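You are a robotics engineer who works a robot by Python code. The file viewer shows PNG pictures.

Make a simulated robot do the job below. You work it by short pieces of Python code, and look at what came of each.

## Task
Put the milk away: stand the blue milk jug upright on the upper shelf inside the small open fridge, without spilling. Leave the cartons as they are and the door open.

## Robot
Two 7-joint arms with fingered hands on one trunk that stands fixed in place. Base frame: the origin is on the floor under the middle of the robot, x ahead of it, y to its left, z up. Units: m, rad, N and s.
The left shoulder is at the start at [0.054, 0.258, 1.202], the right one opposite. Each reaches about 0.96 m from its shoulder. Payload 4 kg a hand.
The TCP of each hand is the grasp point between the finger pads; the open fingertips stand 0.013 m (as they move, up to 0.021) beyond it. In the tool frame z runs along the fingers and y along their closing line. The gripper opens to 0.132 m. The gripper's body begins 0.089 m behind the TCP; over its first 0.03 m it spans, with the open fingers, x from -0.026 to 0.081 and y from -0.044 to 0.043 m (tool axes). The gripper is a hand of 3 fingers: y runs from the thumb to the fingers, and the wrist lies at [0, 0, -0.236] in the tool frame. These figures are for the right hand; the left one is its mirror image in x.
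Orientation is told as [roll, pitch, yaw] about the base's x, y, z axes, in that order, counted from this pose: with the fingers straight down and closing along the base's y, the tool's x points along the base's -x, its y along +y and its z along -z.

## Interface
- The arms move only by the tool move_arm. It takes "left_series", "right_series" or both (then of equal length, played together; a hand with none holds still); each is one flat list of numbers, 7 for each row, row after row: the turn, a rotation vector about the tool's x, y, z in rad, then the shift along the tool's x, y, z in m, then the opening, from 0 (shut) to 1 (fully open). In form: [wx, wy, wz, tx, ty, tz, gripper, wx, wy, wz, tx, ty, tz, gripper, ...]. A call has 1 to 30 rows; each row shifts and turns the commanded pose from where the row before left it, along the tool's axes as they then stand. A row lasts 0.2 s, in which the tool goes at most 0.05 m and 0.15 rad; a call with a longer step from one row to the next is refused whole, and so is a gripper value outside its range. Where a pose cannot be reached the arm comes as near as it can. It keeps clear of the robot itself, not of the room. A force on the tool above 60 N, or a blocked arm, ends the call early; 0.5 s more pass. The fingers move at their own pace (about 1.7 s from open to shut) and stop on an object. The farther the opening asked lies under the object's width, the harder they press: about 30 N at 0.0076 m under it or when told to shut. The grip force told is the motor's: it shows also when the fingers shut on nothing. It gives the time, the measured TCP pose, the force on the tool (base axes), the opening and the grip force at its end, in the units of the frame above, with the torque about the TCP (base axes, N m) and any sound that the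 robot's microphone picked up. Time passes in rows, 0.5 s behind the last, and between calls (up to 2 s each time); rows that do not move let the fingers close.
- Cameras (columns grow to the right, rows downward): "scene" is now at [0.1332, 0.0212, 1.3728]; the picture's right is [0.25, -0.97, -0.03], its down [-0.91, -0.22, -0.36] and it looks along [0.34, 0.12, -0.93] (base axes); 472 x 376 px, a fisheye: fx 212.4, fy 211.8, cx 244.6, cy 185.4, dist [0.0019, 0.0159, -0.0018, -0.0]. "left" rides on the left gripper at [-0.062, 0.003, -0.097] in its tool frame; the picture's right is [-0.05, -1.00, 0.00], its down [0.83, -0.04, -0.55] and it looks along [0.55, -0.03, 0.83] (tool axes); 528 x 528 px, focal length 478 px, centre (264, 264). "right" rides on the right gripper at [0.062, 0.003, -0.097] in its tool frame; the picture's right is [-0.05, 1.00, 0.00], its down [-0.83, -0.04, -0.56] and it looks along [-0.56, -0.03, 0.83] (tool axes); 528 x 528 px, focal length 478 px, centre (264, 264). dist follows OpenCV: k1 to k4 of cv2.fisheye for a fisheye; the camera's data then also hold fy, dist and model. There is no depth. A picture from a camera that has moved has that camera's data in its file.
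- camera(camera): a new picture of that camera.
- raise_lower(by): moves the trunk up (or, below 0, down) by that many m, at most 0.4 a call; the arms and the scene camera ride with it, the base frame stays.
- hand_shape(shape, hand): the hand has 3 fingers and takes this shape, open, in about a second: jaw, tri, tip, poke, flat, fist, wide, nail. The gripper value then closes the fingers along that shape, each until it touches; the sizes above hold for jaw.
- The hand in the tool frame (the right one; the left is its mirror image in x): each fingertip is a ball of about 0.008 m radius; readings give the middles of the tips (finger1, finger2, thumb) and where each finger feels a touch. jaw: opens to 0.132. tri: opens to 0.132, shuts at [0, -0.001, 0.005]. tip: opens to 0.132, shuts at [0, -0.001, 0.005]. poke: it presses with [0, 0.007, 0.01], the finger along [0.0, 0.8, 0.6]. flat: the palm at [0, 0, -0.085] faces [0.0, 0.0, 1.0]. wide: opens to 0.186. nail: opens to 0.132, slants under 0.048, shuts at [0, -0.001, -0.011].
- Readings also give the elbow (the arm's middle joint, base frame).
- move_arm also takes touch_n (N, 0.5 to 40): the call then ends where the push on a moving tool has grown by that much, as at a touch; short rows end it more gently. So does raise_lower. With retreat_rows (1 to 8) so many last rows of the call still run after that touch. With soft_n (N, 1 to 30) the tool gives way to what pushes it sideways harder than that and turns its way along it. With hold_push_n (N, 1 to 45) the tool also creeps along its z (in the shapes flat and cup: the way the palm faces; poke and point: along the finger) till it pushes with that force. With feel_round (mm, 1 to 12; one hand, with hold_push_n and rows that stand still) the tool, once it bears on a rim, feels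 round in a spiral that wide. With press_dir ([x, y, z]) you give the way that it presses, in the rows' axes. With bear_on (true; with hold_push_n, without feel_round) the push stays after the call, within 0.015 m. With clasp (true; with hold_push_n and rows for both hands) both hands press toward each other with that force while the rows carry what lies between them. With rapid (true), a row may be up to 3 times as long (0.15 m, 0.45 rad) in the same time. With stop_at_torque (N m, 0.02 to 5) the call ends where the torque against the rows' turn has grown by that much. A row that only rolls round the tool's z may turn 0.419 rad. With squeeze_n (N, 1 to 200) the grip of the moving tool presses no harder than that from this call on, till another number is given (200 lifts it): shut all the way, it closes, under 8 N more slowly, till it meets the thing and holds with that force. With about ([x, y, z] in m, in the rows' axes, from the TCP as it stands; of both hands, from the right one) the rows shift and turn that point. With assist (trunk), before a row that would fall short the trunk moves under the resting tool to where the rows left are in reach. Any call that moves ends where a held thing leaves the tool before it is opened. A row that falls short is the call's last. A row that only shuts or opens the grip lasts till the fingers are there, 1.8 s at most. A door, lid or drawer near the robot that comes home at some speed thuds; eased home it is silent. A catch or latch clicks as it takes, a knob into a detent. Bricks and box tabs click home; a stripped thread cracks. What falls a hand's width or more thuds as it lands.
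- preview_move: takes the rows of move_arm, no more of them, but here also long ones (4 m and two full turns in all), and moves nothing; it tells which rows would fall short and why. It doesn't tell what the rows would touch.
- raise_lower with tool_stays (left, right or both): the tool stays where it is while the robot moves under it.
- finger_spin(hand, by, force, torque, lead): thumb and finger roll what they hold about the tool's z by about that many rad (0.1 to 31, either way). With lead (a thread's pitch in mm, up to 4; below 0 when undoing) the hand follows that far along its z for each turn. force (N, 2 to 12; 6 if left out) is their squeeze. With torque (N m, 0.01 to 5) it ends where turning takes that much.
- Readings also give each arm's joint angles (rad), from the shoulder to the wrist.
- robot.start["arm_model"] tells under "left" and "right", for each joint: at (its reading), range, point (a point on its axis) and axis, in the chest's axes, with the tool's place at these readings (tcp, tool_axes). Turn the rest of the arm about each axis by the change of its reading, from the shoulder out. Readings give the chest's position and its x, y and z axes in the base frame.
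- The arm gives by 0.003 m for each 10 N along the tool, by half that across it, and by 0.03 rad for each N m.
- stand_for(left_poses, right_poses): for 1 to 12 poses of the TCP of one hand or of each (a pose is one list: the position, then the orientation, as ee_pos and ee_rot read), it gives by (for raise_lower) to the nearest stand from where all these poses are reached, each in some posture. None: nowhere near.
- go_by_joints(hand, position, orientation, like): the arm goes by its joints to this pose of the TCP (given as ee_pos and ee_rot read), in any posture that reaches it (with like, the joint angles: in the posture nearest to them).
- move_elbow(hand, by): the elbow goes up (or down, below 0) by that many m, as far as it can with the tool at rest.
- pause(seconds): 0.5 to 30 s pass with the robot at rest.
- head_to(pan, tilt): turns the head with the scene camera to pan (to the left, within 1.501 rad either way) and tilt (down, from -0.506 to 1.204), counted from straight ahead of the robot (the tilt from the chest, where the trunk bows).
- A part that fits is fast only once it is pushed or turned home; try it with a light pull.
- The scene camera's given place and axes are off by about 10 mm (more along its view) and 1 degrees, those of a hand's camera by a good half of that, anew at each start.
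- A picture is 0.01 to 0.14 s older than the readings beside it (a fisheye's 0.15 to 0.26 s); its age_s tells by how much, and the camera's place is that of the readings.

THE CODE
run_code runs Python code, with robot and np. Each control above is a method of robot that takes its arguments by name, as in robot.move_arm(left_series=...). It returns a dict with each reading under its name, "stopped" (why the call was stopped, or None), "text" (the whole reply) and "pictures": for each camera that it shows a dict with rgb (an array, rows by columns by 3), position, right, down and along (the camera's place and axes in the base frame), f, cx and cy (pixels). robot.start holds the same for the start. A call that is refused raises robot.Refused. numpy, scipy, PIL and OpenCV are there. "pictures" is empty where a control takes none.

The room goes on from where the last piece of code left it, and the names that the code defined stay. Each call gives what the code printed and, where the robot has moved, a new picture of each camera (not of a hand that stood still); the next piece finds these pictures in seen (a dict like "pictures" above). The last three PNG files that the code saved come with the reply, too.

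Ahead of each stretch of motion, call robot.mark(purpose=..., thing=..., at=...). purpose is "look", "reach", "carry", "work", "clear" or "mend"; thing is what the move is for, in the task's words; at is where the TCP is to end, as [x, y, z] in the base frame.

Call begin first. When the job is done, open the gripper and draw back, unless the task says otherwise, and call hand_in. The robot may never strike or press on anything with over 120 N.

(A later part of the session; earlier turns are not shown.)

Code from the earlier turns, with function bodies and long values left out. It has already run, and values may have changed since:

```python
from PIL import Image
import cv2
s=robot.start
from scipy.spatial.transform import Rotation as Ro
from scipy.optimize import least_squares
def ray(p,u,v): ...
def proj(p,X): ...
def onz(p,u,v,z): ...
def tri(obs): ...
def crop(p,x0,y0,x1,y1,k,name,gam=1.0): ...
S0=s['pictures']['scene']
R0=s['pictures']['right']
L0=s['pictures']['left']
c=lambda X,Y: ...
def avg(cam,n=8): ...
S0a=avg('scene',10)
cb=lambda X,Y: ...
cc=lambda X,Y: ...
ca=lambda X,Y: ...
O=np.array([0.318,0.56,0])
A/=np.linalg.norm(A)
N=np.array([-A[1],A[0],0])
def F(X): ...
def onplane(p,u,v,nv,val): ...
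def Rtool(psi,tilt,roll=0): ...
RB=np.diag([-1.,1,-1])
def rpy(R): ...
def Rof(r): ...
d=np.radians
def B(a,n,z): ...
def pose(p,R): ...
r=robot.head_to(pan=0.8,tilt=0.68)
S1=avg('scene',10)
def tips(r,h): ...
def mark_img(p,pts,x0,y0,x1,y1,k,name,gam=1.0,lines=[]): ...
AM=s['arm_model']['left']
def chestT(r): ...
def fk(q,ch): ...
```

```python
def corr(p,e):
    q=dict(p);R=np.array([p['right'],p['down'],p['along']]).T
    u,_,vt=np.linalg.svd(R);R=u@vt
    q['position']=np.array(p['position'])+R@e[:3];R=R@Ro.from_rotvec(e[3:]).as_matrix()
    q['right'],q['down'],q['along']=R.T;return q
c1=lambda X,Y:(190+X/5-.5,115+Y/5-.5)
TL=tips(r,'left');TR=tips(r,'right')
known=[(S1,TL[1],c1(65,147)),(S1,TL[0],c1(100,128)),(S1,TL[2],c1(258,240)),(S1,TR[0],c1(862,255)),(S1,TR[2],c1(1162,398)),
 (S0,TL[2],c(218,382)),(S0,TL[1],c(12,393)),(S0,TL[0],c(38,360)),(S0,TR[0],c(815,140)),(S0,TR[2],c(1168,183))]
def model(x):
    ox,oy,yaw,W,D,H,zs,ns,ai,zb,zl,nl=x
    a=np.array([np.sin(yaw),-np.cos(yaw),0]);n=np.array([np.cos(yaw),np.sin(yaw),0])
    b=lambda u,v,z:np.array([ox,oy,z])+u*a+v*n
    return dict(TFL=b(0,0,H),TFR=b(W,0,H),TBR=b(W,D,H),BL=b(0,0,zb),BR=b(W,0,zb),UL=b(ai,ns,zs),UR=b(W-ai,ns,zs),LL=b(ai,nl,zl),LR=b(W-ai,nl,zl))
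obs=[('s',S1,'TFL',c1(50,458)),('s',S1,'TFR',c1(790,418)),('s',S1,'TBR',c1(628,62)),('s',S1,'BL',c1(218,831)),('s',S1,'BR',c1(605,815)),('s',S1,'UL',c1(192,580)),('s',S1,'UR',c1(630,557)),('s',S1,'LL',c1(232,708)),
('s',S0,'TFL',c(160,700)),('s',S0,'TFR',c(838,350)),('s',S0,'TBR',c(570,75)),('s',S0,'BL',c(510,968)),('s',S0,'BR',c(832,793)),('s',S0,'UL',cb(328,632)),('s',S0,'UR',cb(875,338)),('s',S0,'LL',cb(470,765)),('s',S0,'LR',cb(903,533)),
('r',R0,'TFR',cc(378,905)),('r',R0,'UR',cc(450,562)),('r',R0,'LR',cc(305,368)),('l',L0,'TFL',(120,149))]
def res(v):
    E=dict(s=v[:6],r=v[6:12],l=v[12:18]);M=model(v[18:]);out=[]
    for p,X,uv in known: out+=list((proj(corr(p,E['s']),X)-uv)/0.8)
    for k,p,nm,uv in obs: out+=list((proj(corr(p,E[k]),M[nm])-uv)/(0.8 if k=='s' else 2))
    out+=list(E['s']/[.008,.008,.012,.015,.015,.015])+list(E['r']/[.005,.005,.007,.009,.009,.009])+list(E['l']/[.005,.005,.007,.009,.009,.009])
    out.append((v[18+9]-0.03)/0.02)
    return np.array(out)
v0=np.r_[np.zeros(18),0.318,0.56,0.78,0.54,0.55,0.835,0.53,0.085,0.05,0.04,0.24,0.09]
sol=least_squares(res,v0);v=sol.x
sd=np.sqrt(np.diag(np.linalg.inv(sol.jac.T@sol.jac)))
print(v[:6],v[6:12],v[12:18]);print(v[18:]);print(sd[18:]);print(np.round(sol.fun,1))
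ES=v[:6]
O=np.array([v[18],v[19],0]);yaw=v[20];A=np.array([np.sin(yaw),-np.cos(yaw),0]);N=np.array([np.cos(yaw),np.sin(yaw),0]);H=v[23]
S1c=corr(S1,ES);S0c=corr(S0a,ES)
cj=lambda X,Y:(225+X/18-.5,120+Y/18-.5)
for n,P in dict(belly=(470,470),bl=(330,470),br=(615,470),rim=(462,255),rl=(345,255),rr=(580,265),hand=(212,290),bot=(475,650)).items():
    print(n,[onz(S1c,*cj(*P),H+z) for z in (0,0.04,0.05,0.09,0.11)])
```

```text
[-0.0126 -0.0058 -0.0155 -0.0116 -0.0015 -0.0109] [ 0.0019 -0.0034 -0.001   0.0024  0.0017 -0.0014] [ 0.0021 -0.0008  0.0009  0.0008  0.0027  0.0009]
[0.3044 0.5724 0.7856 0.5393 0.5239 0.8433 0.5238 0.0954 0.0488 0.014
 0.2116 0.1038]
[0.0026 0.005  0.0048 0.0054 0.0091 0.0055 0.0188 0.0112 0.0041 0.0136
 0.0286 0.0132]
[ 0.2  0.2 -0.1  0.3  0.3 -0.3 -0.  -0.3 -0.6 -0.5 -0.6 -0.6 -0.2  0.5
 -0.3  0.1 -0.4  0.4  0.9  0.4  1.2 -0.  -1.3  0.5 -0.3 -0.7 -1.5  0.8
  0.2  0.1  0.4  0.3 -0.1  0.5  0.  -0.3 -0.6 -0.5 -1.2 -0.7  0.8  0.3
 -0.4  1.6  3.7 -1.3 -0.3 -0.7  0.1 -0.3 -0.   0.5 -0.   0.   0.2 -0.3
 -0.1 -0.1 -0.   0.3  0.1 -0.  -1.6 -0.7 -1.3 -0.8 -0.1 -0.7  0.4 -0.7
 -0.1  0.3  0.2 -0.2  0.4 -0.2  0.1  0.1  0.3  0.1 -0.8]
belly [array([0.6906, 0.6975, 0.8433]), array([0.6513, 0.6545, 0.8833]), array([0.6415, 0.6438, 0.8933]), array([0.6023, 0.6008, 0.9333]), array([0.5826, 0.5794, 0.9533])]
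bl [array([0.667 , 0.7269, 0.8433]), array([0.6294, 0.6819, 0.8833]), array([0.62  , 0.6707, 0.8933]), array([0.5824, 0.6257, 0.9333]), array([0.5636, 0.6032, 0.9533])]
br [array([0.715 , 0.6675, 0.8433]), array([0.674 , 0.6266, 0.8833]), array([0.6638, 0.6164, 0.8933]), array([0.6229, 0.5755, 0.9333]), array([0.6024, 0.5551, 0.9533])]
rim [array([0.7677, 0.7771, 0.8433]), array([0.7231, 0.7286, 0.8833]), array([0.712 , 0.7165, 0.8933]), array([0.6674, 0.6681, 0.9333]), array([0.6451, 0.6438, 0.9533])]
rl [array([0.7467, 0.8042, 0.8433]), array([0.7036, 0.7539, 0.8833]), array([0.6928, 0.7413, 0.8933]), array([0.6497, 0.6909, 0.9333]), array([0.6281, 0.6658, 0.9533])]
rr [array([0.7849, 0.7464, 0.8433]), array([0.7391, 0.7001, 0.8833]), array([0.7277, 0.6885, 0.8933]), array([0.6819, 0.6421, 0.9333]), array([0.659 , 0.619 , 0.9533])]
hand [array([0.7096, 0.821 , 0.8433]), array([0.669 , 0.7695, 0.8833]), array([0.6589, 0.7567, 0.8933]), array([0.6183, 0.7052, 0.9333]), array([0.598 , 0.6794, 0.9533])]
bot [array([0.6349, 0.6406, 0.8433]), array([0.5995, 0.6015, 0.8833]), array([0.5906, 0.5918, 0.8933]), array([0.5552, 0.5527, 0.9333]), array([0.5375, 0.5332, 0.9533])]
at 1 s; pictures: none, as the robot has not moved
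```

```python
from scipy.spatial.transform import Slerp
from scipy.interpolate import CubicSpline, PchipInterpolator
RNG=np.array(AM['range'])
def ik(p,R,q0,ch,w=0.003):
    q0=np.clip(q0,RNG[:,0]+1e-4,RNG[:,1]-1e-4)
    def f(q):
        pp,RR,_=fk(q,ch)
        return np.r_[pp-p,0.3*Ro.from_matrix(RR@R.T).as_rotvec(),w*(q-q0)]
    so=least_squares(f,q0,bounds=(RNG[:,0],RNG[:,1]),max_nfev=40)
    return so.x,np.linalg.norm(so.fun[:6])
def cur(r,h='left'): return np.array(r[h+'_ee_pos']),Rof(r[h+'_ee_rot'])
def torows(poses,g):
    out=[]
    gs=np.broadcast_to(g,len(poses)-1)
    for (p0,Ra),(p1,Rb),gg in zip(poses[:-1],poses[1:],gs):
        out+=list(Ro.from_matrix(Ra.T@Rb).as_rotvec())+list(Ra.T@(p1-p0))+[gg]
    return [float(x) for x in out]
def ease(n): 
    t=np.linspace(0,1,n+1); return 0.35*t+0.65*(3*t**2-2*t**3)
def line(P0,P1,n):
    sl=Slerp([0,1],Ro.from_matrix([P0[1],P1[1]]))
    return [(P0[0]+(P1[0]-P0[0])*t,sl(min(t,1)).as_matrix()) for t in ease(n)]
def sim(poses,q,ch,every=2):
    for i,(p,R) in enumerate(poses):
        q,e=ik(p,R,np.array(q),ch)
        if i%every==0 or i==len(poses)-1: print(i,np.round(q,2),round(e,4),'elb',np.round(fk(q,ch)[2][3],3),'wr',np.round(fk(q,ch)[2][5],3))
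    return q
J=np.array([0.650,0.657,H+0.043])
for ps in (75,88):
    Rg=Rtool(d(ps),d(20))
    pre=(J-0.13*Rg[:,2],Rg)
    P=line(cur(r),pre,18)
    q=sim(P,r['left_joint angles'],chestT(r),3)
    pv=robot.preview_move(left_series=torows(P,1));print(pv['text'])
```

```text
0 [-0.35  1.45  0.92  1.93 -1.52  2.01 -1.28] 0.0 elb [0.064 0.598 1.177] wr [0.377 0.47  1.336]
3 [-0.37  1.44  0.9   1.97 -1.65  1.91 -1.17] 0.0 elb [0.063 0.598 1.174] wr [0.378 0.456 1.316]
6 [-0.41  1.47  0.84  2.04 -1.87  1.73 -0.92] 0.0 elb [0.067 0.598 1.181] wr [0.387 0.427 1.272]
9 [-0.52  1.65  0.74  2.04 -2.12  1.55 -0.47] 0.0 elb [0.102 0.595 1.224] wr [0.415 0.389 1.204]
12 [-0.78  1.97  0.73  1.92 -2.31  1.5   0.09] 0.0 elb [0.189 0.563 1.274] wr [0.464 0.355 1.125]
15 [-1.03  2.23  0.78  1.68 -2.4   1.58  0.45] 0.0 elb [0.27  0.513 1.269] wr [0.52  0.333 1.054]
18 [-1.15  2.39  0.76  1.47 -2.38  1.61  0.63] 0.0 elb [0.315 0.473 1.253] wr [0.561 0.324 1.012]
every row is in reach
left fingertips at the last pose, as now bent (base frame): [[0.548, 0.566, 0.943], [0.546, 0.558, 0.92], [0.691, 0.523, 0.932]]
0 [-0.35  1.45  0.92  1.93 -1.52  2.01 -1.28] 0.0 elb [0.064 0.598 1.177] wr [0.377 0.47  1.336]
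3 [-0.37  1.47  0.89  1.97 -1.64  1.9  -1.14] 0.0 elb [0.067 0.598 1.181] wr [0.383 0.452 1.316]
6 [-0.43  1.56  0.82  2.   -1.85  1.72 -0.83] 0.0 elb [0.083 0.598 1.205] wr [0.404 0.417 1.271]
9 [-0.61  1.82  0.75  1.95 -2.05  1.57 -0.32] 0.0 elb [0.142 0.582 1.262] wr [0.448 0.373 1.203]
12 [-0.88  2.15  0.78  1.73 -2.18  1.57  0.19] 0.0 elb [0.24  0.53  1.289] wr [0.515 0.337 1.123]
15 [-1.13  2.41  0.82  1.4  -2.22  1.65  0.48] 0.0 elb [0.316 0.469 1.262] wr [0.588 0.318 1.053]
18 [-1.15  2.57  0.67  1.21 -2.11  1.6   0.64] 0.0203 elb [0.345 0.426 1.26 ] wr [0.619 0.32  1.027]
left hand would fall short: row 17, 18 (row 17: joint 1, 2 at its end (1 is at the shoulder); short by 0.005 m and 0.035 rad; another posture of the arm reaches the last pose; with assist the robot looks for a place from which the rows are in reach)
left fingertips at the last pose, as now bent (base frame): [[0.571, 0.546, 0.942], [0.571, 0.538, 0.92], [0.72, 0.536, 0.931]]
at 1 s; pictures: scene
```

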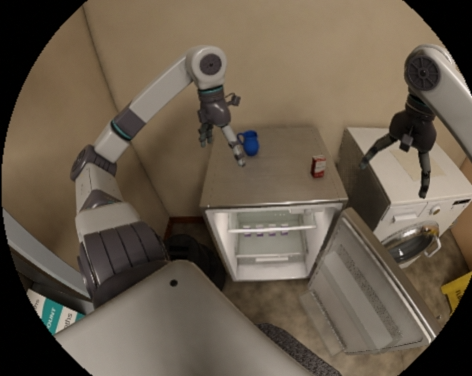

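```python
rng=np.random.default_rng(0)
def postures(p,R,ch,n=40):
    out=[]
    for i in range(n):
        q0=RNG[:,0]+rng.random(7)*(RNG[:,1]-RNG[:,0])
        q,e=ik(p,R,q0,ch,0.001)
        q,e=ik(p,R,q,ch,0.001)
        if e<1e-3: out.append(q)
    out.sort(key=lambda q:fk(q,ch)[2][3][2]);return out
ch0=chestT(r)
Rg=Rtool(d(82),d(22));pre=(J-0.14*Rg[:,2]+[0,0,0.02],Rg);print(pre[0])
for q in postures(*pre,ch0,60): print(np.round(q,2),np.round(fk(q,ch0)[2][3],3))
```

```text
[0.6319 0.5285 0.9587]
[ 0.62  0.03  0.17  1.66  2.01  1.52 -0.66] [0.242 0.274 0.916]
[ 0.63  0.01  0.19  1.67  1.99  1.5  -0.67] [0.243 0.266 0.917]
[ 0.66 -0.14  0.31  1.67  1.86  1.37 -0.72] [0.249 0.221 0.923]
[ 0.65  0.14 -0.1   1.33 -1.   -1.6   2.87] [0.248 0.303 0.923]
[ 0.66 -0.15  0.32  1.67  1.86  1.37 -0.72] [0.25  0.218 0.924]
[ 0.65  0.19 -0.16  1.33 -0.94 -1.64  2.9 ] [0.247 0.318 0.926]
[ 0.67  0.35 -0.35  1.36 -0.73 -1.75  2.99] [0.246 0.365 0.939]
[ 0.68  0.37 -0.37  1.36 -0.71 -1.76  3.  ] [0.246 0.369 0.941]
[ 0.68  0.37 -0.37  1.36 -0.71 -1.76  3.  ] [0.246 0.369 0.941]
[ 0.68  0.37 -0.37  1.36 -0.71 -1.76  3.  ] [0.246 0.369 0.941]
[ 0.68  0.37 -0.37  1.36 -0.71 -1.76  3.  ] [0.246 0.369 0.941]
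[ 0.68  0.37 -0.37  1.36 -0.71 -1.76  3.  ] [0.246 0.369 0.941]
[ 0.76 -0.3   0.48  1.3  -1.58 -1.2   2.76] [0.269 0.171 0.95 ]
[ 0.78 -0.4   0.59  1.68  1.61  1.11 -0.76] [0.268 0.141 0.961]
[ 0.78 -0.4   0.59  1.68  1.61  1.11 -0.76] [0.268 0.141 0.961]
[ 0.8  -0.38  0.6   1.3  -1.69 -1.12  2.77] [0.275 0.149 0.964]
[ 0.82 -0.4   0.64  1.3  -1.74 -1.09  2.77] [0.277 0.142 0.969]
[ 0.82 -0.4   0.64  1.3  -1.74 -1.09  2.77] [0.277 0.142 0.969]
[ 0.82 -0.4   0.64  1.3  -1.74 -1.09  2.77] [0.277 0.142 0.969]
[ 0.78  0.63 -0.43  1.58  2.67  1.91 -0.27] [0.248 0.446 0.992]
[ 0.88  0.72 -0.6   1.55  2.84  1.95 -0.16] [0.255 0.469 1.023]
[ 0.9   0.73 -0.63  1.54  2.86  1.95 -0.14] [0.257 0.472 1.028]
[ 1.    0.79 -1.11  1.49  0.   -1.96 -2.84] [0.261 0.48  1.045]
[ 1.01  0.8  -1.12  1.49  0.01 -1.96 -2.84] [0.262 0.48  1.046]
[ 1.24  0.87 -1.45  1.54  0.25 -1.95 -2.67] [0.273 0.498 1.095]
[ 1.43  0.88 -1.42  1.44 -2.86  1.92  0.24] [0.288 0.5   1.141]
[ 1.65  0.86 -1.73  1.4  -2.67  1.86  0.36] [0.3   0.494 1.181]
[ 1.77  0.82 -1.93  1.38 -2.54  1.81  0.43] [0.309 0.486 1.207]
[ 1.77  0.82 -1.93  1.38 -2.54  1.81  0.43] [0.309 0.486 1.207]
[ 1.88  0.8  -2.33  1.63  0.79 -1.78 -2.31] [0.309 0.484 1.224]
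[ 1.94  0.73 -2.23  1.35 -2.33  1.71  0.54] [0.322 0.465 1.246]
[-1.06  2.56  0.61  1.32 -2.1   1.57  0.63] [0.338 0.429 1.286]
[-1.06  2.57  0.6   1.32 -2.09  1.57  0.64] [0.338 0.428 1.287]
[-1.06  2.57  0.6   1.32 -2.09  1.57  0.64] [0.338 0.428 1.287]
[-1.06  2.57  0.6   1.32 -2.09  1.57  0.64] [0.338 0.428 1.287]
[-1.06  2.57  0.6   1.32 -2.09  1.57  0.64] [0.338 0.428 1.287]
[ 2.05 -0.4   2.4   1.38 -0.6   0.68  0.43] [0.365 0.145 1.288]
[ 2.11 -0.3   2.57  1.35 -0.83  0.77  0.55] [0.368 0.175 1.307]
[ 2.11 -0.3   2.57  1.35 -0.83  0.77  0.55] [0.368 0.175 1.307]
at 1 s; pictures: none, as the robot has not moved
```

```python
print(pv.keys())
q0=np.array(r['left_joint angles'])
def jpath(qa,qb,ch,show=False):
    pa=fk(qa,ch)[0];pb=fk(qb,ch)[0];u=(pb-pa);dev=0;zmin=9;L=0;pl=pa;dj=9;ex=9
    for t in np.linspace(0,1,21):
        p,R,pts=fk(qa+(qb-qa)*t,ch)
        k=np.clip((p-pa)@u/(u@u),0,1);dev=max(dev,np.linalg.norm(p-pa-k*u));zmin=min(zmin,p[2]);L+=np.linalg.norm(p-pl);pl=p
        dj=min(dj,np.linalg.norm(p-J-[0,0,.03]));ex=min(ex,np.linalg.norm(pts[3][:2]-[-0.08,0.404]))
        if show: print(round(t,2),p,R[:,2],pts[3])
    return dict(dev=round(dev,3),zmin=round(zmin,3),L=round(L,3),dj=round(dj,3),post=round(ex,3))
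for ps,tl,dz in ((82,22,0.02),(75,25,0.15)):
    Rg=Rtool(d(ps),d(tl));pre=(J-0.14*Rg[:,2]+[0,0,dz],Rg);print(pre[0])
    last=None
    for q in postures(*pre,ch0,50):
        if last is not None and np.abs(q-last).max()<0.05: continue
        last=q
        print(np.round(q,2),np.round(fk(q,ch0)[2][3],2),jpath(q0,q,ch0))
for tl in (15,22,30):
  for n_ in (0.16,0.19):
    print(tl,n_,robot.stand_for(left_poses=[pose(B(0.22,n_,0.565),Rtool(d(50),d(tl)))])['text'],robot.stand_for(left_poses=[pose(J,Rtool(d(85),d(tl)))])['text'])
```

```text
st': np.float64(0.241)}
[ 1.43  0.88 -1.42  1.44 -2.86  1.92  0.24] [0.29 0.5  1.14] {'dev': np.float64(0.127), 'zmin': np.float64(0.884), 'L': np.float64(0.431), 'dj': np.float64(0.137), 'post': np.float64(0.241)}
[ 1.56  0.89 -1.89  1.59  0.52 -1.9  -2.49] [0.29 0.5  1.16] {'dev': np.float64(0.289), 'zmin': np.float64(0.944), 'L': np.float64(0.845), 'dj': np.float64(0.137), 'post': np.float64(0.241)}
[ 1.64  0.86 -1.73  1.4  -2.67  1.86  0.36] [0.3  0.49 1.18] {'dev': np.float64(0.141), 'zmin': np.float64(0.87), 'L': np.float64(0.456), 'dj': np.float64(0.137), 'post': np.float64(0.241)}
[ 1.68  0.85 -1.78  1.4  -2.63  1.85  0.38] [0.3  0.49 1.19] {'dev': np.float64(0.146), 'zmin': np.float64(0.867), 'L': np.float64(0.464), 'dj': np.float64(0.137), 'post': np.float64(0.241)}
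[ 1.84  0.79 -2.04  1.37 -2.47  1.78  0.47] [0.31 0.48 1.22] {'dev': np.float64(0.178), 'zmin': np.float64(0.852), 'L': np.float64(0.514), 'dj': np.float64(0.137), 'post': np.float64(0.241)}
[ 2.02  0.7  -2.54  1.65  0.94 -1.68 -2.23] [0.32 0.46 1.26] {'dev': np.float64(0.368), 'zmin': np.float64(0.888), 'L': np.float64(1.053), 'dj': np.float64(0.137), 'post': np.float64(0.241)}
[ 2.    0.68 -2.34  1.34 -2.25  1.66  0.58] [0.33 0.45 1.26] {'dev': np.float64(0.239), 'zmin': np.float64(0.827), 'L': np.float64(0.612), 'dj': np.float64(0.137), 'post': np.float64(0.24)}
[ 2.03  0.69 -2.57  1.65  0.95 -1.67 -2.22] [0.32 0.46 1.26] {'dev': np.float64(0.374), 'zmin': np.float64(0.885), 'L': np.float64(1.065), 'dj': np.float64(0.137), 'post': np.float64(0.24)}
[-1.06  2.57  0.6   1.32 -2.09  1.57  0.64] [0.34 0.43 1.29] {'dev': np.float64(0.045), 'zmin': np.float64(0.959), 'L': np.float64(0.319), 'dj': np.float64(0.134), 'post': np.float64(0.241)}
[ 2.05 -0.4   2.4   1.38 -0.6   0.68  0.43] [0.36 0.14 1.29] {'dev': np.float64(0.463), 'zmin': np.float64(0.923), 'L': np.float64(1.566), 'dj': np.float64(0.114), 'post': np.float64(0.222)}
[-1.03  2.54  0.44  1.66  1.05 -1.59 -2.17] [0.33 0.44 1.29] {'dev': np.float64(0.355), 'zmin': np.float64(0.959), 'L': np.float64(0.923), 'dj': np.float64(0.137), 'post': np.float64(0.241)}
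[ 2.1   0.56 -2.57  1.32 -2.07  1.55  0.64] [0.34 0.42 1.29] {'dev': np.float64(0.299), 'zmin': np.float64(0.803), 'L': np.float64(0.715), 'dj': np.float64(0.137), 'post': np.float64(0.24)}
[-1.02  2.57  0.41  1.66  1.08 -1.57 -2.15] [0.33 0.43 1.29] {'dev': np.float64(0.355), 'zmin': np.float64(0.959), 'L': np.float64(0.923), 'dj': np.float64(0.137), 'post': np.float64(0.241)}
[0.6172 0.5344 1.0954]
[ 0.76  0.02  0.23  1.9   2.12  1.59 -1.07] [0.28 0.27 0.94] {'dev': np.float64(0.291), 'zmin': np.float64(1.094), 'L': np.float64(1.066), 'dj': np.float64(0.21), 'post': np.float64(0.199)}
[ 0.77 -0.03  0.27  1.9   2.08  1.55 -1.09] [0.28 0.25 0.94] {'dev': np.float64(0.291), 'zmin': np.float64(1.092), 'L': np.float64(1.068), 'dj': np.float64(0.209), 'post': np.float64(0.196)}
[ 0.74  0.2   0.12  1.89  2.26  1.73 -0.97] [0.27 0.33 0.95] {'dev': np.float64(0.293), 'zmin': np.float64(1.095), 'L': np.float64(1.062), 'dj': np.float64(0.214), 'post': np.float64(0.208)}
[ 0.78  0.02  0.08  1.58 -1.06 -1.57  2.41] [0.29 0.27 0.95] {'dev': np.float64(0.217), 'zmin': np.float64(1.095), 'L': np.float64(0.724), 'dj': np.float64(0.213), 'post': np.float64(0.2)}
[ 0.81 -0.2   0.38  1.91  1.96  1.41 -1.16] [0.29 0.2  0.96] {'dev': np.float64(0.292), 'zmin': np.float64(1.085), 'L': np.float64(1.081), 'dj': np.float64(0.205), 'post': np.float64(0.19)}
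[ 0.82 -0.14  0.23  1.56 -1.22 -1.44  2.34] [0.29 0.22 0.96] {'dev': np.float64(0.221), 'zmin': np.float64(1.095), 'L': np.float64(0.714), 'dj': np.float64(0.211), 'post': np.float64(0.194)}
[ 0.85 -0.22  0.31  1.56 -1.29 -1.37  2.32] [0.3  0.19 0.97] {'dev': np.float64(0.224), 'zmin': np.float64(1.095), 'L': np.float64(0.712), 'dj': np.float64(0.209), 'post': np.float64(0.192)}
[ 0.76  0.43 -0.03  1.86  2.47  1.87 -0.82] [0.26 0.4  0.97] {'dev': np.float64(0.3), 'zmin': np.float64(1.095), 'L': np.float64(1.065), 'dj': np.float64(0.219), 'post': np.float64(0.22)}
[ 0.85 -0.31  0.47  1.92  1.88  1.3  -1.19] [0.29 0.17 0.97] {'dev': np.float64(0.296), 'zmin': np.float64(1.081), 'L': np.float64(1.095), 'dj': np.float64(0.202), 'post': np.float64(0.187)}
[ 0.79  0.47 -0.33  1.64 -0.56 -1.88  2.69] [0.27 0.4  0.98] {'dev': np.float64(0.223), 'zmin': np.float64(1.095), 'L': np.float64(0.763), 'dj': np.float64(0.219), 'post': np.float64(0.223)}
[ 0.89 -0.31  0.41  1.55 -1.39 -1.28  2.3 ] [0.3  0.17 0.98] {'dev': np.float64(0.23), 'zmin': np.float64(1.095), 'L': np.float64(0.713), 'dj': np.float64(0.207), 'post': np.float64(0.19)}
[ 0.81  0.54 -0.41  1.65 -0.48 -1.92  2.75] [0.26 0.42 0.99] {'dev': np.float64(0.226), 'zmin': np.float64(1.095), 'L': np.float64(0.769), 'dj': np.float64(0.22), 'post': np.float64(0.227)}
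[ 0.9  -0.4   0.55  1.92  1.81  1.21 -1.22] [0.3  0.14 0.99] {'dev': np.float64(0.301), 'zmin': np.float64(1.077), 'L': np.float64(1.111), 'dj': np.float64(0.2), 'post': np.float64(0.186)}
[ 0.83  0.66 -0.22  1.82  2.72  1.98 -0.63] [0.25 0.46 1.01] {'dev': np.float64(0.311), 'zmin': np.float64(1.095), 'L': np.float64(1.074), 'dj': np.float64(0.22), 'post': np.float64(0.231)}
[ 0.89  0.75 -0.33  1.8   2.85  2.01 -0.53] [0.25 0.48 1.04] {'dev': np.float64(0.316), 'zmin': np.float64(1.095), 'L': np.float64(1.08), 'dj': np.float64(0.22), 'post': np.float64(0.235)}
[ 0.92  0.78 -0.68  1.71 -0.16 -2.01  2.99] [0.25 0.48 1.04] {'dev': np.float64(0.241), 'zmin': np.float64(1.095), 'L': np.float64(0.787), 'dj': np.float64(0.22), 'post': np.float64(0.236)}
[ 1.34  1.03 -1.29  1.8   0.29 -2.01 -2.94] [0.25 0.53 1.14] {'dev': np.float64(0.278), 'zmin': np.float64(1.095), 'L': np.float64(0.817), 'dj': np.float64(0.22), 'post': np.float64(0.241)}
[ 1.46  1.04 -1.13  1.69 -2.86  1.98 -0.09] [0.25 0.54 1.17] {'dev': np.float64(0.104), 'zmin': np.float64(1.0), 'L': np.float64(0.347), 'dj': np.float64(0.187), 'post': np.float64(0.241)}
[ 1.69  1.06 -1.42  1.66 -2.72  1.94  0.02] [0.25 0.54 1.2 ] {'dev': np.float64(0.104), 'zmin': np.float64(0.994), 'L': np.float64(0.35), 'dj': np.float64(0.196), 'post': np.float64(0.241)}
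[-1.15  2.1   1.08  1.86  0.65 -1.88 -2.66] [0.25 0.54 1.24] {'dev': np.float64(0.347), 'zmin': np.float64(1.095), 'L': np.float64(0.913), 'dj': np.float64(0.22), 'post': np.float64(0.241)}
[ 2.05  1.01 -1.89  1.63 -2.5   1.84  0.17] [0.25 0.53 1.26] {'dev': np.float64(0.129), 'zmin': np.float64(0.98), 'L': np.float64(0.391), 'dj': np.float64(0.211), 'post': np.float64(0.241)}
[-1.    2.16  1.13  1.62 -2.43  1.81  0.21] [0.25 0.52 1.28] {'dev': np.float64(0.052), 'zmin': np.float64(1.095), 'L': np.float64(0.28), 'dj': np.float64(0.22), 'post': np.float64(0.241)}
[-0.71  2.3   0.5   1.89  0.95 -1.67 -2.45] [0.25 0.5  1.34] {'dev': np.float64(0.356), 'zmin': np.float64(1.095), 'L': np.float64(0.913), 'dj': np.float64(0.22), 'post': np.float64(0.241)}
[ 2.47  0.74 -2.57  1.58 -2.09  1.58  0.4 ] [0.26 0.48 1.36] {'dev': np.float64(0.252), 'zmin': np.float64(0.936), 'L': np.float64(0.6), 'dj': np.float64(0.22), 'post': np.float64(0.241)}
[-0.59  2.54  0.39  1.56 -1.95  1.46  0.46] [0.27 0.44 1.4 ] {'dev': np.float64(0.028), 'zmin': np.float64(1.072), 'L': np.float64(0.261), 'dj': np.float64(0.217), 'post': np.float64(0.241)}
[-0.55  2.54  0.23  1.91  1.14 -1.45 -2.34] [0.26 0.44 1.4 ] {'dev': np.float64(0.369), 'zmin': np.float64(1.095), 'L': np.float64(0.929), 'dj': np.float64(0.22), 'post': np.float64(0.241)}
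[-0.58  2.57  0.36  1.56 -1.92  1.43  0.47] [0.27 0.43 1.4 ] {'dev': np.float64(0.029), 'zmin': np.float64(1.07), 'L': np.float64(0.262), 'dj': np.float64(0.217), 'post': np.float64(0.241)}
[ 2.49 -0.33  2.57  1.6  -0.81  0.59  0.27] [0.3  0.16 1.41] {'dev': np.float64(0.508), 'zmin': np.float64(0.985), 'L': np.float64(1.697), 'dj': np.float64(0.172), 'post': np.float64(0.228)}
15 0.16 by: -0.1 by: -0.1
15 0.19 by: -0.2 by: -0.1
22 0.16 by: -0.1 by: -0.1
22 0.19 by: -0.1 by: -0.1
30 0.16 by: -0.1 by: -0.1
30 0.19 by: -0.1 by: -0.1
at 1 s; pictures: scene
```

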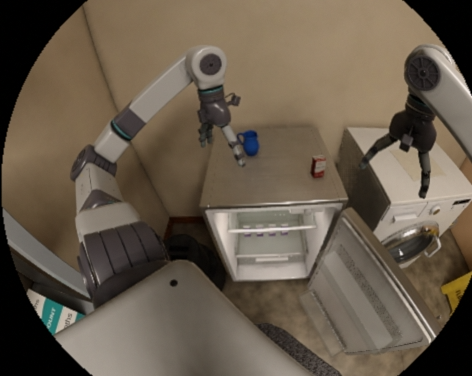

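```python
def spline(way,step=0.03,wstep=0.09):
    # way: list of (pos,psi,tilt) -> smooth poses
    X=np.array([np.r_[w[0],w[1],w[2]] for w in way],float)
    ds=np.maximum(np.linalg.norm(np.diff(X[:,:3],axis=0),axis=1)/step,np.linalg.norm(np.diff(d(X[:,3:]),axis=0),axis=1)/wstep)
    t=np.r_[0,np.cumsum(ds)];f=PchipInterpolator(t,X);n=int(np.ceil(t[-1]))
    return [(x[:3],Rtool(d(x[3]),d(x[4]))) for x in f(np.linspace(0,t[-1],n+1))]
def carry(tl,ps=85,a=0.24):
    return [(J,ps,tl),(J+[0,0,0.04],ps,tl),(B(0.2,0.12,0.94),65,tl),(B(a,-0.06,0.92),48,tl),(B(a,-0.095,0.82),45,tl),(B(a,-0.085,0.69),45,tl),(B(a,0.02,0.615),45,tl),(B(a,0.17,0.59),45,tl),(B(a,0.17,0.567),45,tl)]
def ev(q,P,ch):
    em=0;post=9;mg=9;mj=0;j6=0
    for p,R in P:
        q,e=ik(p,R,q,ch);em=max(em,e);el=fk(q,ch)[2][3];post=min(post,np.linalg.norm(el[:2]-[-0.08,0.404]))
        m=np.minimum(q-RNG[:,0],RNG[:,1]-q)
        if m.min()<mg: mg=m.min();mj=m.argmin()+1
    return 'err %.3f post %.3f margin %.2f (j%d)'%(em,post,mg,mj),np.round(q,2),np.round(el,2)
for dz in (-0.1,-0.2):
  ch=(ch0[0]+[0,0,dz],ch0[1])
  for tl in (20,30):
    P=spline(carry(tl),0.05,0.14)
    for nm,qq in (('A',[0.8,0.3,0,1.3,2.2,1.6,-0.5]),('B',[1.5,0.8,-1.7,1.3,0.4,-1.9,-2.6])):
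        q,e=ik(*P[0],np.array(qq),ch)
        print(dz,tl,nm,np.round(q,2),round(e,3),*ev(q,P,ch))
```

```text
-0.1 20 A [ 0.76  0.4   0.09  1.4   2.3   1.53 -0.56] 0.0 err 0.053 post 0.178 margin 0.00 (j4) [ 0.46  0.82 -0.84  1.43  2.65  1.14  0.3 ] [0.15 0.49 0.87]
-0.1 20 B [ 1.48  0.96 -1.73  1.33  0.39 -1.71 -2.69] 0.0 err 0.024 post 0.184 margin 0.00 (j4) [ 0.45  0.79 -1.1   1.22 -0.6  -1.11 -2.49] [0.15 0.48 0.86]
-0.1 30 A [ 0.82  0.38  0.17  1.39  2.4   1.58 -0.65] 0.0 err 0.054 post 0.196 margin 0.00 (j4) [ 0.29  0.76 -0.48  1.48  2.81  1.02 -0.03] [0.12 0.48 0.85]
-0.1 30 B [ 1.49  1.   -1.65  1.36  0.52 -1.67 -2.76] 0.0 err 0.040 post 0.188 margin 0.00 (j4) [ 0.43  0.84 -1.02  1.34 -0.39 -1.05 -2.67] [0.14 0.49 0.87]
-0.2 20 A [ 0.89  0.42  0.09  1.47  2.31  1.62 -0.73] 0.0 err 0.088 post 0.213 margin 0.00 (j4) [ 0.41  0.99 -0.71  1.72  2.81  1.24  0.13] [0.13 0.53 0.81]
-0.2 20 B [ 1.61  1.01 -1.68  1.4   0.39 -1.79 -2.85] 0.0 err 0.088 post 0.201 margin 0.00 (j6) [ 0.4   0.96 -0.97  1.57 -0.48 -1.22 -2.69] [0.13 0.52 0.8 ]
-0.2 30 A [ 0.96  0.41  0.15  1.43  2.39  1.69 -0.8 ] 0.0 err 0.087 post 0.140 margin 0.00 (j4) [ 0.09  0.51  0.05  1.77  2.83  1.05 -0.56] [0.07 0.43 0.7 ]
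-0.2 30 B [ 1.63  1.02 -1.6   1.4   0.54 -1.77 -2.91] 0.0 err 0.087 post 0.205 margin 0.00 (j4) [ 0.38  0.99 -0.88  1.66 -0.26 -1.19 -2.84] [0.12 0.53 0.81]
at 1 s; pictures: none, as the robot has not moved
```

```python
def rod(ax,t):
    K=np.array([[0,-ax[2],ax[1]],[ax[2],0,-ax[0]],[-ax[1],ax[0],0]]);return np.eye(3)+np.sin(t)*K+(1-np.cos(t))*K@K
AX=np.array(AM['axis']);AX/=np.linalg.norm(AX,axis=1)[:,None];PT=np.array(AM['point']);AT=np.array(AM['at']);TCP0=np.array(AM['tcp']);TA=np.array(AM['tool_axes']).T
u_,_,vt_=np.linalg.svd(TA);TA=u_@vt_
def fkj(q,ch):
    R=ch[1].copy();t=ch[0].copy();pts=[];axs=[]
    for i in range(7):
        pts.append(R@PT[i]+t);axs.append(R@AX[i]);Ri=rod(AX[i],q[i]-AT[i]);t=t+R@(PT[i]-Ri@PT[i]);R=R@Ri
    p=R@TCP0+t;pts=np.array(pts);axs=np.array(axs)
    return p,R@TA,pts,np.r_[np.cross(axs,p-pts).T,0.3*axs.T]
def fk(q,ch): return fkj(q,ch)[:3]
def ik(p,R,q,ch,w=None,it=25):
    q=np.clip(np.array(q,float),RNG[:,0],RNG[:,1])
    for k in range(it):
        pp,RR,_,Jc=fkj(q,ch);e=np.r_[p-pp,0.3*Ro.from_matrix(R@RR.T).as_rotvec()]
        if np.linalg.norm(e)<1e-4: break
        for _ in range(3):
            dq=Jc.T@np.linalg.solve(Jc@Jc.T+1e-4*np.eye(6),e)
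            bad=((q<=RNG[:,0]+1e-6)&(dq<0))|((q>=RNG[:,1]-1e-6)&(dq>0))
            if not bad.any():break
            Jc=Jc.copy();Jc[:,bad]=0
        dq*=min(1,0.4/(np.abs(dq).max()+1e-9));q=np.clip(q+dq,RNG[:,0],RNG[:,1])
    return q,np.linalg.norm(e)
def chz(dz): return (ch0[0]+[0,0,dz],ch0[1])
seeds=dict(A=[0.7,0.3,0,1.3,2.2,1.6,-0.5],B=[1.4,0.8,-1.6,1.3,0.4,-1.9,-2.6])
for dz in (0,-0.05,-0.1):
 for tl in (12,22):
  for a,ps in ((0.24,45),(0.3,45),(0.3,35),(0.35,35)):
    way=[(J,85,tl),(J+[0,0,0.03],85,tl),(B(0.25,0.12,0.925),60,tl),(B(a,-0.06,0.91),ps,tl),(B(a,-0.09,0.82),ps,tl),(B(a,-0.08,0.69),ps,tl),(B(a-0.02,0.02,0.62),42,tl)]
    P=spline(way,0.05,0.14);o=''
    for nm,qq in seeds.items():
        q,e=ik(*P[0],qq,chz(dz));o+=' | '+nm+' '+ev(q,P,chz(dz))[0]
    print(dz,tl,a,ps,o)
```

```text
0 12 0.24 45  | A err 0.000 post 0.041 margin 0.00 (j4) | B err 0.000 post 0.213 margin 0.00 (j6)
0 12 0.3 45  | A err 0.000 post 0.075 margin 0.11 (j4) | B err 0.000 post 0.229 margin 0.00 (j6)
0 12 0.3 35  | A err 0.000 post 0.039 margin 0.04 (j4) | B err 0.000 post 0.313 margin 0.00 (j6)
0 12 0.35 35  | A err 0.000 post 0.087 margin 0.14 (j4) | B err 0.000 post 0.326 margin 0.00 (j6)
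0 22 0.24 45  | A err 0.000 post 0.088 margin 0.00 (j4) | B err 0.000 post 0.261 margin 0.00 (j6)
0 22 0.3 45  | A err 0.000 post 0.077 margin 0.06 (j4) | B err 0.000 post 0.236 margin 0.00 (j6)
0 22 0.3 35  | A err 0.000 post 0.042 margin 0.00 (j4) | B err 0.000 post 0.313 margin 0.10 (j6)
0 22 0.35 35  | A err 0.000 post 0.090 margin 0.10 (j4) | B err 0.000 post 0.322 margin 0.08 (j6)
-0.05 12 0.24 45  | A err 0.021 post 0.094 margin 0.00 (j4) | B err 0.000 post 0.197 margin 0.00 (j6)
-0.05 12 0.3 45  | A err 0.000 post 0.077 margin 0.01 (j4) | B err 0.003 post 0.213 margin 0.00 (j6)
-0.05 12 0.3 35  | A err 0.000 post 0.109 margin 0.00 (j4) | B err 0.000 post 0.295 margin 0.00 (j6)
-0.05 12 0.35 35  | A err 0.000 post 0.089 margin 0.05 (j4) | B err 0.000 post 0.303 margin 0.00 (j6)
-0.05 22 0.24 45  | A err 0.026 post 0.123 margin 0.00 (j4) | B err 0.000 post 0.207 margin 0.00 (j6)
-0.05 22 0.3 45  | A err 0.000 post 0.133 margin 0.00 (j4) | B err 0.008 post 0.320 margin 0.00 (j3)
-0.05 22 0.3 35  | A err 0.011 post 0.127 margin 0.00 (j4) | B err 0.000 post 0.313 margin 0.05 (j4)
-0.05 22 0.35 35  | A err 0.000 post 0.091 margin 0.03 (j4) | B err 0.000 post 0.320 margin 0.02 (j6)
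-0.1 12 0.24 45  | A err 0.048 post 0.165 margin 0.00 (j4) | B err 0.007 post 0.185 margin 0.00 (j6)
-0.1 12 0.3 45  | A err 0.011 post 0.159 margin 0.00 (j4) | B err 0.022 post 0.214 margin 0.00 (j6)
-0.1 12 0.3 35  | A err 0.021 post 0.168 margin 0.00 (j4) | B err 0.000 post 0.278 margin 0.00 (j6)
-0.1 12 0.35 35  | A err 0.000 post 0.166 margin 0.00 (j4) | B err 0.000 post 0.282 margin 0.00 (j6)
-0.1 22 0.24 45  | A err 0.051 post 0.191 margin 0.00 (j4) | B err 0.017 post 0.186 margin 0.00 (j4)
-0.1 22 0.3 45  | A err 0.016 post 0.172 margin 0.00 (j4) | B err 0.016 post 0.319 margin 0.00 (j6)
-0.1 22 0.3 35  | A err 0.031 post 0.190 margin 0.00 (j4) | B err 0.001 post 0.247 margin 0.00 (j4)
-0.1 22 0.35 35  | A err 0.000 post 0.171 margin 0.00 (j4) | B err 0.000 post 0.319 margin 0.00 (j6)
at 1 s; pictures: none, as the robot has not moved
```

```python
print([k for k in pv.keys()])
def jp(qa,qb,ch):
    pa=fk(qa,ch)[0];pb=fk(qb,ch)[0];u=(pb-pa);dev=0;zmin=9;L=0;pl=pa;dj=9;ex=9;dr=9
    for t in np.linspace(0,1,21):
        p,R,pts=fk(qa+(qb-qa)*t,ch)
        k=np.clip((p-pa)@u/(u@u),0,1);dev=max(dev,np.linalg.norm(p-pa-k*u));zmin=min(zmin,p[2]);L+=np.linalg.norm(p-pl);pl=p
        dj=min(dj,np.linalg.norm(p-J-[0,0,.03]));ex=min(ex,np.linalg.norm(pts[3][:2]-[-0.08,0.404]));dr=min(dr,np.linalg.norm(p-[0.53,0.075,1.17]))
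    return 'dev %.3f sink %.3f L %.2f jug %.2f post %.2f right %.2f'%(dev,min(pa[2],pb[2])-zmin,L,dj,ex,dr)
Rg=Rtool(d(82),d(22));pre=(J-0.13*Rg[:,2]+[0,0,0.015],Rg)
qB,e=ik(*pre,[1.25,0.87,-1.45,1.54,0.25,-1.95,-2.67],ch0);print(qB,e)
for t in (0.2,.4,.5,.6,.7,.8,.9,1):
    q=q0+(qB-q0)*t;p,R,pts=fk(q,ch0);print(t,p,R[:,2],R[:,0],np.round(q[5],2),jp(q0,q,ch0))
res_=[]
for i in range(1500):
    p=np.array([rng.uniform(.55,.72),rng.uniform(.38,.56),rng.uniform(.97,1.12)]);ps=rng.uniform(35,80);tl=rng.uniform(15,40)
    sd_=np.array([rng.uniform(.7,1.3),0.85,rng.uniform(-1.5,-.6),1.6,0,-1.5,-2.6])
    q,e=ik(p,Rtool(d(ps),d(tl)),sd_,ch0)
    if e<1e-3 and q[5]<-0.7 and -2.85<q[6]<0 and q[5]>-1.9:
        t=jp(q0,q,ch0);res_.append((float(t.split()[1]),t,np.round(p,2),round(ps),round(tl),np.round(q,2)))
res_.sort(key=lambda x:x[0])
for x in res_[:12]:print(*x[1:])
```

```text
['stopped', 'text', 'left hand would fall short', 'left fingertips at the last pose, as now bent (base frame)', 'pictures']
[ 1.2298  0.877  -1.4624  1.5166  0.2507 -1.924  -2.6662] 1.7973458942419308e-06
0.2 [0.5151 0.3602 1.1233] [ 0.466  -0.6037 -0.6468] [-0.8288 -0.042  -0.558 ] 1.23 dev 0.019 sink 0.009 L 0.18 jug 0.37 post 0.24 right 0.29
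0.4 [0.6496 0.3703 1.1973] [ 0.8291 -0.5584 -0.0286] [-0.4146 -0.5798 -0.7014] 0.44 dev 0.063 sink 0.009 L 0.34 jug 0.37 post 0.24 right 0.27
0.5 [0.707  0.4155 1.1936] [ 0.9491 -0.2965  0.1061] [-0.1736 -0.7737 -0.6093] 0.05 dev 0.090 sink 0.009 L 0.42 jug 0.37 post 0.24 right 0.27
0.6 [0.7483 0.4631 1.1502] [0.9979 0.0178 0.0628] [ 0.0486 -0.8445 -0.5334] -0.35 dev 0.123 sink 0.009 L 0.49 jug 0.32 post 0.24 right 0.27
0.7 [0.7635 0.4991 1.0799] [ 0.943   0.3143 -0.109 ] [ 0.2062 -0.8093 -0.55  ] -0.74 dev 0.163 sink 0.000 L 0.58 jug 0.25 post 0.24 right 0.28
0.8 [0.7464 0.5207 1.0069] [ 0.7653  0.5652 -0.308 ] [ 0.2509 -0.7027 -0.6658] -1.14 dev 0.206 sink 0.000 L 0.65 jug 0.19 post 0.24 right 0.28
0.9 [0.699  0.5326 0.9574] [ 0.4779  0.7699 -0.423 ] [ 0.1582 -0.5491 -0.8206] -1.53 dev 0.245 sink 0.000 L 0.72 jug 0.14 post 0.24 right 0.27
1 [0.6332 0.5376 0.95  ] [ 0.129   0.9182 -0.3746] [-0.0521 -0.371  -0.9272] -1.92 dev 0.269 sink 0.002 L 0.79 jug 0.13 post 0.24 right 0.28
dev 0.204 sink 0.001 L 0.71 jug 0.27 post 0.24 right 0.27 [0.69 0.4  0.99] 65 20 [ 1.27  0.7  -1.45  1.56  0.11 -1.9  -2.82]
dev 0.225 sink 0.004 L 0.75 jug 0.16 post 0.24 right 0.29 [0.7  0.53 0.99] 76 25 [ 1.32  0.77 -1.41  1.35  0.26 -1.8  -2.84]
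dev 0.265 sink 0.000 L 0.71 jug 0.17 post 0.24 right 0.22 [0.66 0.5  0.99] 47 17 [ 1.23  1.15 -1.55  1.87 -0.02 -1.49 -2.82]
dev 0.266 sink -0.000 L 0.76 jug 0.12 post 0.24 right 0.26 [0.66 0.55 0.98] 69 21 [ 1.25  0.98 -1.46  1.6   0.16 -1.72 -2.8 ]
dev 0.266 sink 0.000 L 0.70 jug 0.18 post 0.24 right 0.20 [0.63 0.49 0.97] 45 15 [ 1.15  1.2  -1.54  1.95 -0.12 -1.51 -2.78]
dev 0.276 sink 0.000 L 0.74 jug 0.18 post 0.24 right 0.23 [0.61 0.49 0.98] 61 18 [ 1.11  1.06 -1.4   1.89  0.01 -1.82 -2.79]
dev 0.276 sink -0.000 L 0.67 jug 0.18 post 0.24 right 0.18 [0.57 0.51 0.98] 37 17 [ 0.54  1.44 -0.98  2.16 -0.23 -1.32 -2.8 ]
dev 0.277 sink 0.000 L 0.68 jug 0.16 post 0.24 right 0.19 [0.57 0.53 0.98] 37 17 [ 0.48  1.48 -0.92  2.13 -0.21 -1.25 -2.78]
dev 0.283 sink 0.000 L 0.69 jug 0.20 post 0.24 right 0.17 [0.56 0.49 0.97] 39 19 [ 0.67  1.4  -1.12  2.2  -0.19 -1.42 -2.81]
dev 0.286 sink 0.000 L 0.70 jug 0.15 post 0.24 right 0.18 [0.56 0.56 0.98] 36 20 [ 0.36  1.65 -0.84  2.16 -0.13 -1.13 -2.69]
dev 0.292 sink 0.000 L 0.71 jug 0.15 post 0.24 right 0.18 [0.56 0.55 0.97] 39 20 [ 0.7   1.57 -1.17  2.16 -0.13 -1.23 -2.73]
dev 0.296 sink 0.000 L 0.72 jug 0.19 post 0.24 right 0.16 [0.56 0.51 1.01] 40 19 [ 0.63  1.49 -0.99  2.23 -0.09 -1.37 -2.85]
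at 1 s; pictures: none, as the robot has not moved
```

```python
def carry2(tl=22,ps=85,a=0.31,pd=35):
    return [(J,ps,tl),(J+[0,0,0.03],ps,tl),(B(0.26,0.12,0.925),58,tl),(B(a,-0.06,0.91),pd,tl),(B(a,-0.09,0.82),pd,tl),(B(a,-0.08,0.69),pd,tl),(B(a-0.02,0.02,0.62),40,tl)]
Rg=Rtool(d(82),d(22));pre=(J-0.14*Rg[:,2]+[0,0,0.015],Rg)
for qm in ([0.76,1.05,-0.75,1.65,-0.28,-0.74,-2.25],[1.0,1.1,-1.05,1.75,-0.15,-0.75,-2.4],[1.2,1.1,-1.3,1.7,-0.1,-0.8,-2.5],[1.3,1.05,-1.4,1.6,0.0,-0.9,-2.6],[1.3,1.0,-1.45,1.5,0.0,-1.0,-2.7]):
    qm=np.array(qm);p,R,pts=fk(qm,ch0);print(qm,p,R[:,2],R[:,0],pts[3],jp(q0,qm,ch0))
    P=line((p,R),pre,12);print('  ',*ev(qm,P,ch0))
    P+=line(pre,(J,Rtool(d(85),d(22))),6);print('  ',*ev(qm,P,ch0))
    P+=spline(carry2());print('  ',*ev(qm,P,ch0))
```

```text
[ 0.76  1.05 -0.75  1.65 -0.28 -0.74 -2.25] [0.763  0.4979 1.0822] [ 0.9446  0.3106 -0.1062] [ 0.2036 -0.8082 -0.5526] [0.1835 0.5417 1.0623] dev 0.163 sink 0.000 L 0.58 jug 0.26 post 0.24 right 0.27
   err 0.000 post 0.297 margin 0.06 (j6) [ 0.97  0.77 -1.06  1.48 -0.04 -1.95 -2.87] [0.26 0.47 1.03]
   err 0.000 post 0.297 margin 0.06 (j6) [ 0.97  0.78 -1.09  1.09 -0.01 -1.61 -2.81] [0.26 0.48 1.04]
   err 0.000 post 0.236 margin 0.06 (j6) [ 0.52  0.72 -1.48  1.36 -0.55 -1.38 -2.37] [0.16 0.46 0.95]
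[ 1.    1.1  -1.05  1.75 -0.15 -0.75 -2.4 ] [0.767  0.4165 1.0881] [ 0.9724  0.1674 -0.1622] [ 0.0145 -0.738  -0.6746] [0.201  0.548  1.0972] dev 0.165 sink 0.000 L 0.58 jug 0.32 post 0.24 right 0.24
   err 0.000 post 0.316 margin 0.05 (j6) [ 1.09  0.83 -1.26  1.5   0.11 -1.96 -2.76] [0.27 0.49 1.06]
   err 0.000 post 0.316 margin 0.05 (j6) [ 1.07  0.83 -1.29  1.12  0.13 -1.61 -2.74] [0.26 0.49 1.06]
   err 0.000 post 0.266 margin 0.05 (j6) [ 0.66  0.74 -1.68  1.37 -0.45 -1.42 -2.29] [0.19 0.46 0.96]
[ 1.2  1.1 -1.3  1.7 -0.1 -0.8 -2.5] [0.7784 0.4226 1.0712] [ 0.9535  0.2175 -0.2086] [-0.0324 -0.6143 -0.7884] [0.2175 0.5467 1.1206] dev 0.174 sink 0.000 L 0.60 jug 0.31 post 0.24 right 0.23
   err 0.000 post 0.330 margin 0.06 (j6) [ 1.2   0.86 -1.41  1.53  0.22 -1.95 -2.69] [0.27 0.5  1.09]
   err 0.000 post 0.330 margin 0.06 (j6) [ 1.16  0.85 -1.45  1.14  0.23 -1.61 -2.68] [0.27 0.49 1.08]
   err 0.000 post 0.288 margin 0.06 (j6) [ 0.76  0.73 -1.83  1.39 -0.37 -1.45 -2.22] [0.21 0.46 0.98]
[ 1.3   1.05 -1.4   1.6   0.   -0.9  -2.6 ] [0.7936 0.4597 1.0573] [ 0.8991  0.3477 -0.266 ] [-0.0319 -0.5539 -0.832 ] [0.2371 0.5369 1.1286] dev 0.186 sink 0.000 L 0.63 jug 0.28 post 0.24 right 0.25
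   err 0.000 post 0.344 margin 0.06 (j6) [ 1.24  0.87 -1.47  1.53  0.26 -1.95 -2.66] [0.27 0.5  1.1 ]
   err 0.000 post 0.344 margin 0.06 (j6) [ 1.2   0.86 -1.52  1.15  0.27 -1.6  -2.65] [0.27 0.49 1.08]
   err 0.000 post 0.297 margin 0.06 (j6) [ 0.8   0.73 -1.89  1.39 -0.33 -1.46 -2.2 ] [0.22 0.46 0.98]
[ 1.3   1.   -1.45  1.5   0.   -1.   -2.7 ] [0.7937 0.4954 1.0222] [ 0.8267  0.4814 -0.2912] [-0.0649 -0.4325 -0.8993] [0.2493 0.5267 1.1217] dev 0.190 sink 0.000 L 0.64 jug 0.24 post 0.24 right 0.26
   err 0.000 post 0.351 margin 0.06 (j6) [ 1.23  0.87 -1.45  1.53  0.25 -1.95 -2.67] [0.27 0.5  1.09]
   err 0.000 post 0.351 margin 0.06 (j6) [ 1.19  0.86 -1.5   1.14  0.26 -1.6  -2.66] [0.27 0.49 1.08]
   err 0.000 post 0.294 margin 0.06 (j6) [ 0.79  0.73 -1.87  1.39 -0.34 -1.46 -2.21] [0.21 0.46 0.98]
at 1 s; pictures: none, as the robot has not moved
```

```python
qm=np.array([1.0,1.1,-1.05,1.75,-0.15,-0.75,-2.4]);p,R,pts=fk(qm,ch0)
robot.mark(purpose='reach',thing='blue milk jug',at=[float(x) for x in J])
def rep(r):
    print('stopped',r['stopped']);
    for k in ('t','left_ee_pos','left_ee_rot','left_contact_force','left_wrist_torque','left_opening','left_finger_force','left_joint angles','left_elbow','right_ee_pos','chest position'): print(k,r.get(k))
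    R=Rof(r['left_ee_rot']);print('F',F(r['left_ee_pos']),'psi',np.degrees(np.arctan2(R[1,2],R[0,2])),'tilt',np.degrees(-np.arcsin(R[2,2])),'roll',np.degrees(np.arcsin(R[2,1])))
try:
    r=robot.go_by_joints(hand='left',position=[float(x) for x in p],orientation=[float(x) for x in rpy(R)],like=[float(x) for x in qm])
    rep(r)
    P=line(cur(r),pre,12)
    print(*ev(r['left_joint angles'],P,chestT(r)))
    print(robot.preview_move(left_series=torows(P,1))['text'])
except robot.Refused as e: print(e)
```

```text
stopped None
t 6.2
left_ee_pos [0.7675, 0.4171, 1.0888]
left_ee_rot [-1.346, -0.739, 1.589]
left_contact_force [0.5, -0.4, 0.1]
left_wrist_torque [0.02, -0.01, -0.01]
left_opening 0.1318
left_finger_force 0.1
left_joint angles [1.002, 1.108, -1.051, 1.77, -0.145, -0.766, -2.403]
left_elbow [0.1967, 0.5498, 1.0992]
right_ee_pos [0.529, 0.0741, 1.1397]
chest position [0.0205, 0.002, 1.2067]
F [0.4373 0.2176 1.0888] psi 9.798574683585024 tilt 9.483329663415837 roll -46.099520065896044
err 0.000 post 0.316 margin 0.05 (j6) [ 1.09  0.83 -1.26  1.51  0.11 -1.95 -2.76] [0.27 0.49 1.07]
every row is in reach
left fingertips at the last pose, as now bent (base frame): [[0.56, 0.548, 0.962], [0.559, 0.539, 0.94], [0.707, 0.521, 0.952]]
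at 6 s; pictures: scene, left
```

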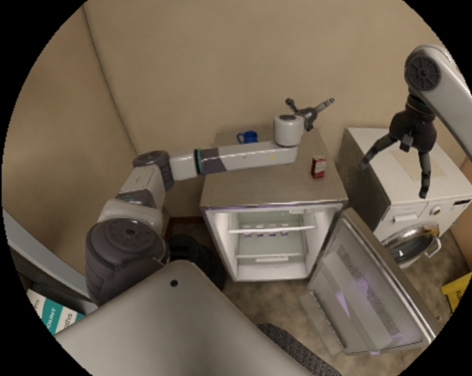

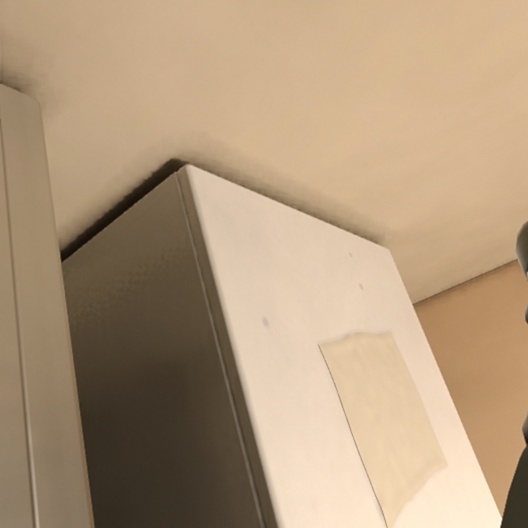

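```python
La=seen['left']
P=line(cur(r),pre,14)
rows=np.array(torows(P,1)).reshape(-1,7);print(np.linalg.norm(rows[:,:3],axis=1).max(),np.linalg.norm(rows[:,3:6],axis=1).max())
r=robot.move_arm(left_series=torows(P,1));rep(r);print(pre[0])
L1=avg('left',4);r1=r
crop(L1,0,0,528,528,2,'a.png',0.8)
```

```text
0.12107074328340056 0.020850474056120036
stopped None
t 9.5
left_ee_pos [0.6307, 0.5276, 0.9525]
left_ee_rot [-0.01, -1.185, 1.435]
left_contact_force [0.4, -0.2, -0.4]
left_wrist_torque [-0.03, -0.03, -0.03]
left_opening 0.1318
left_finger_force 0.0
left_joint angles [1.077, 0.84, -1.241, 1.532, 0.099, -1.969, -2.761]
left_elbow [0.2625, 0.4931, 1.0625]
right_ee_pos [0.529, 0.0742, 1.1398]
chest position [0.0208, 0.0017, 1.2067]
F [0.2625 0.1991 0.9525] psi 81.60103537758556 tilt 22.10333775913647 roll -0.21559924468113717
[0.6319 0.5285 0.9537]
at 9 s; pictures: scene, left, a.png
```

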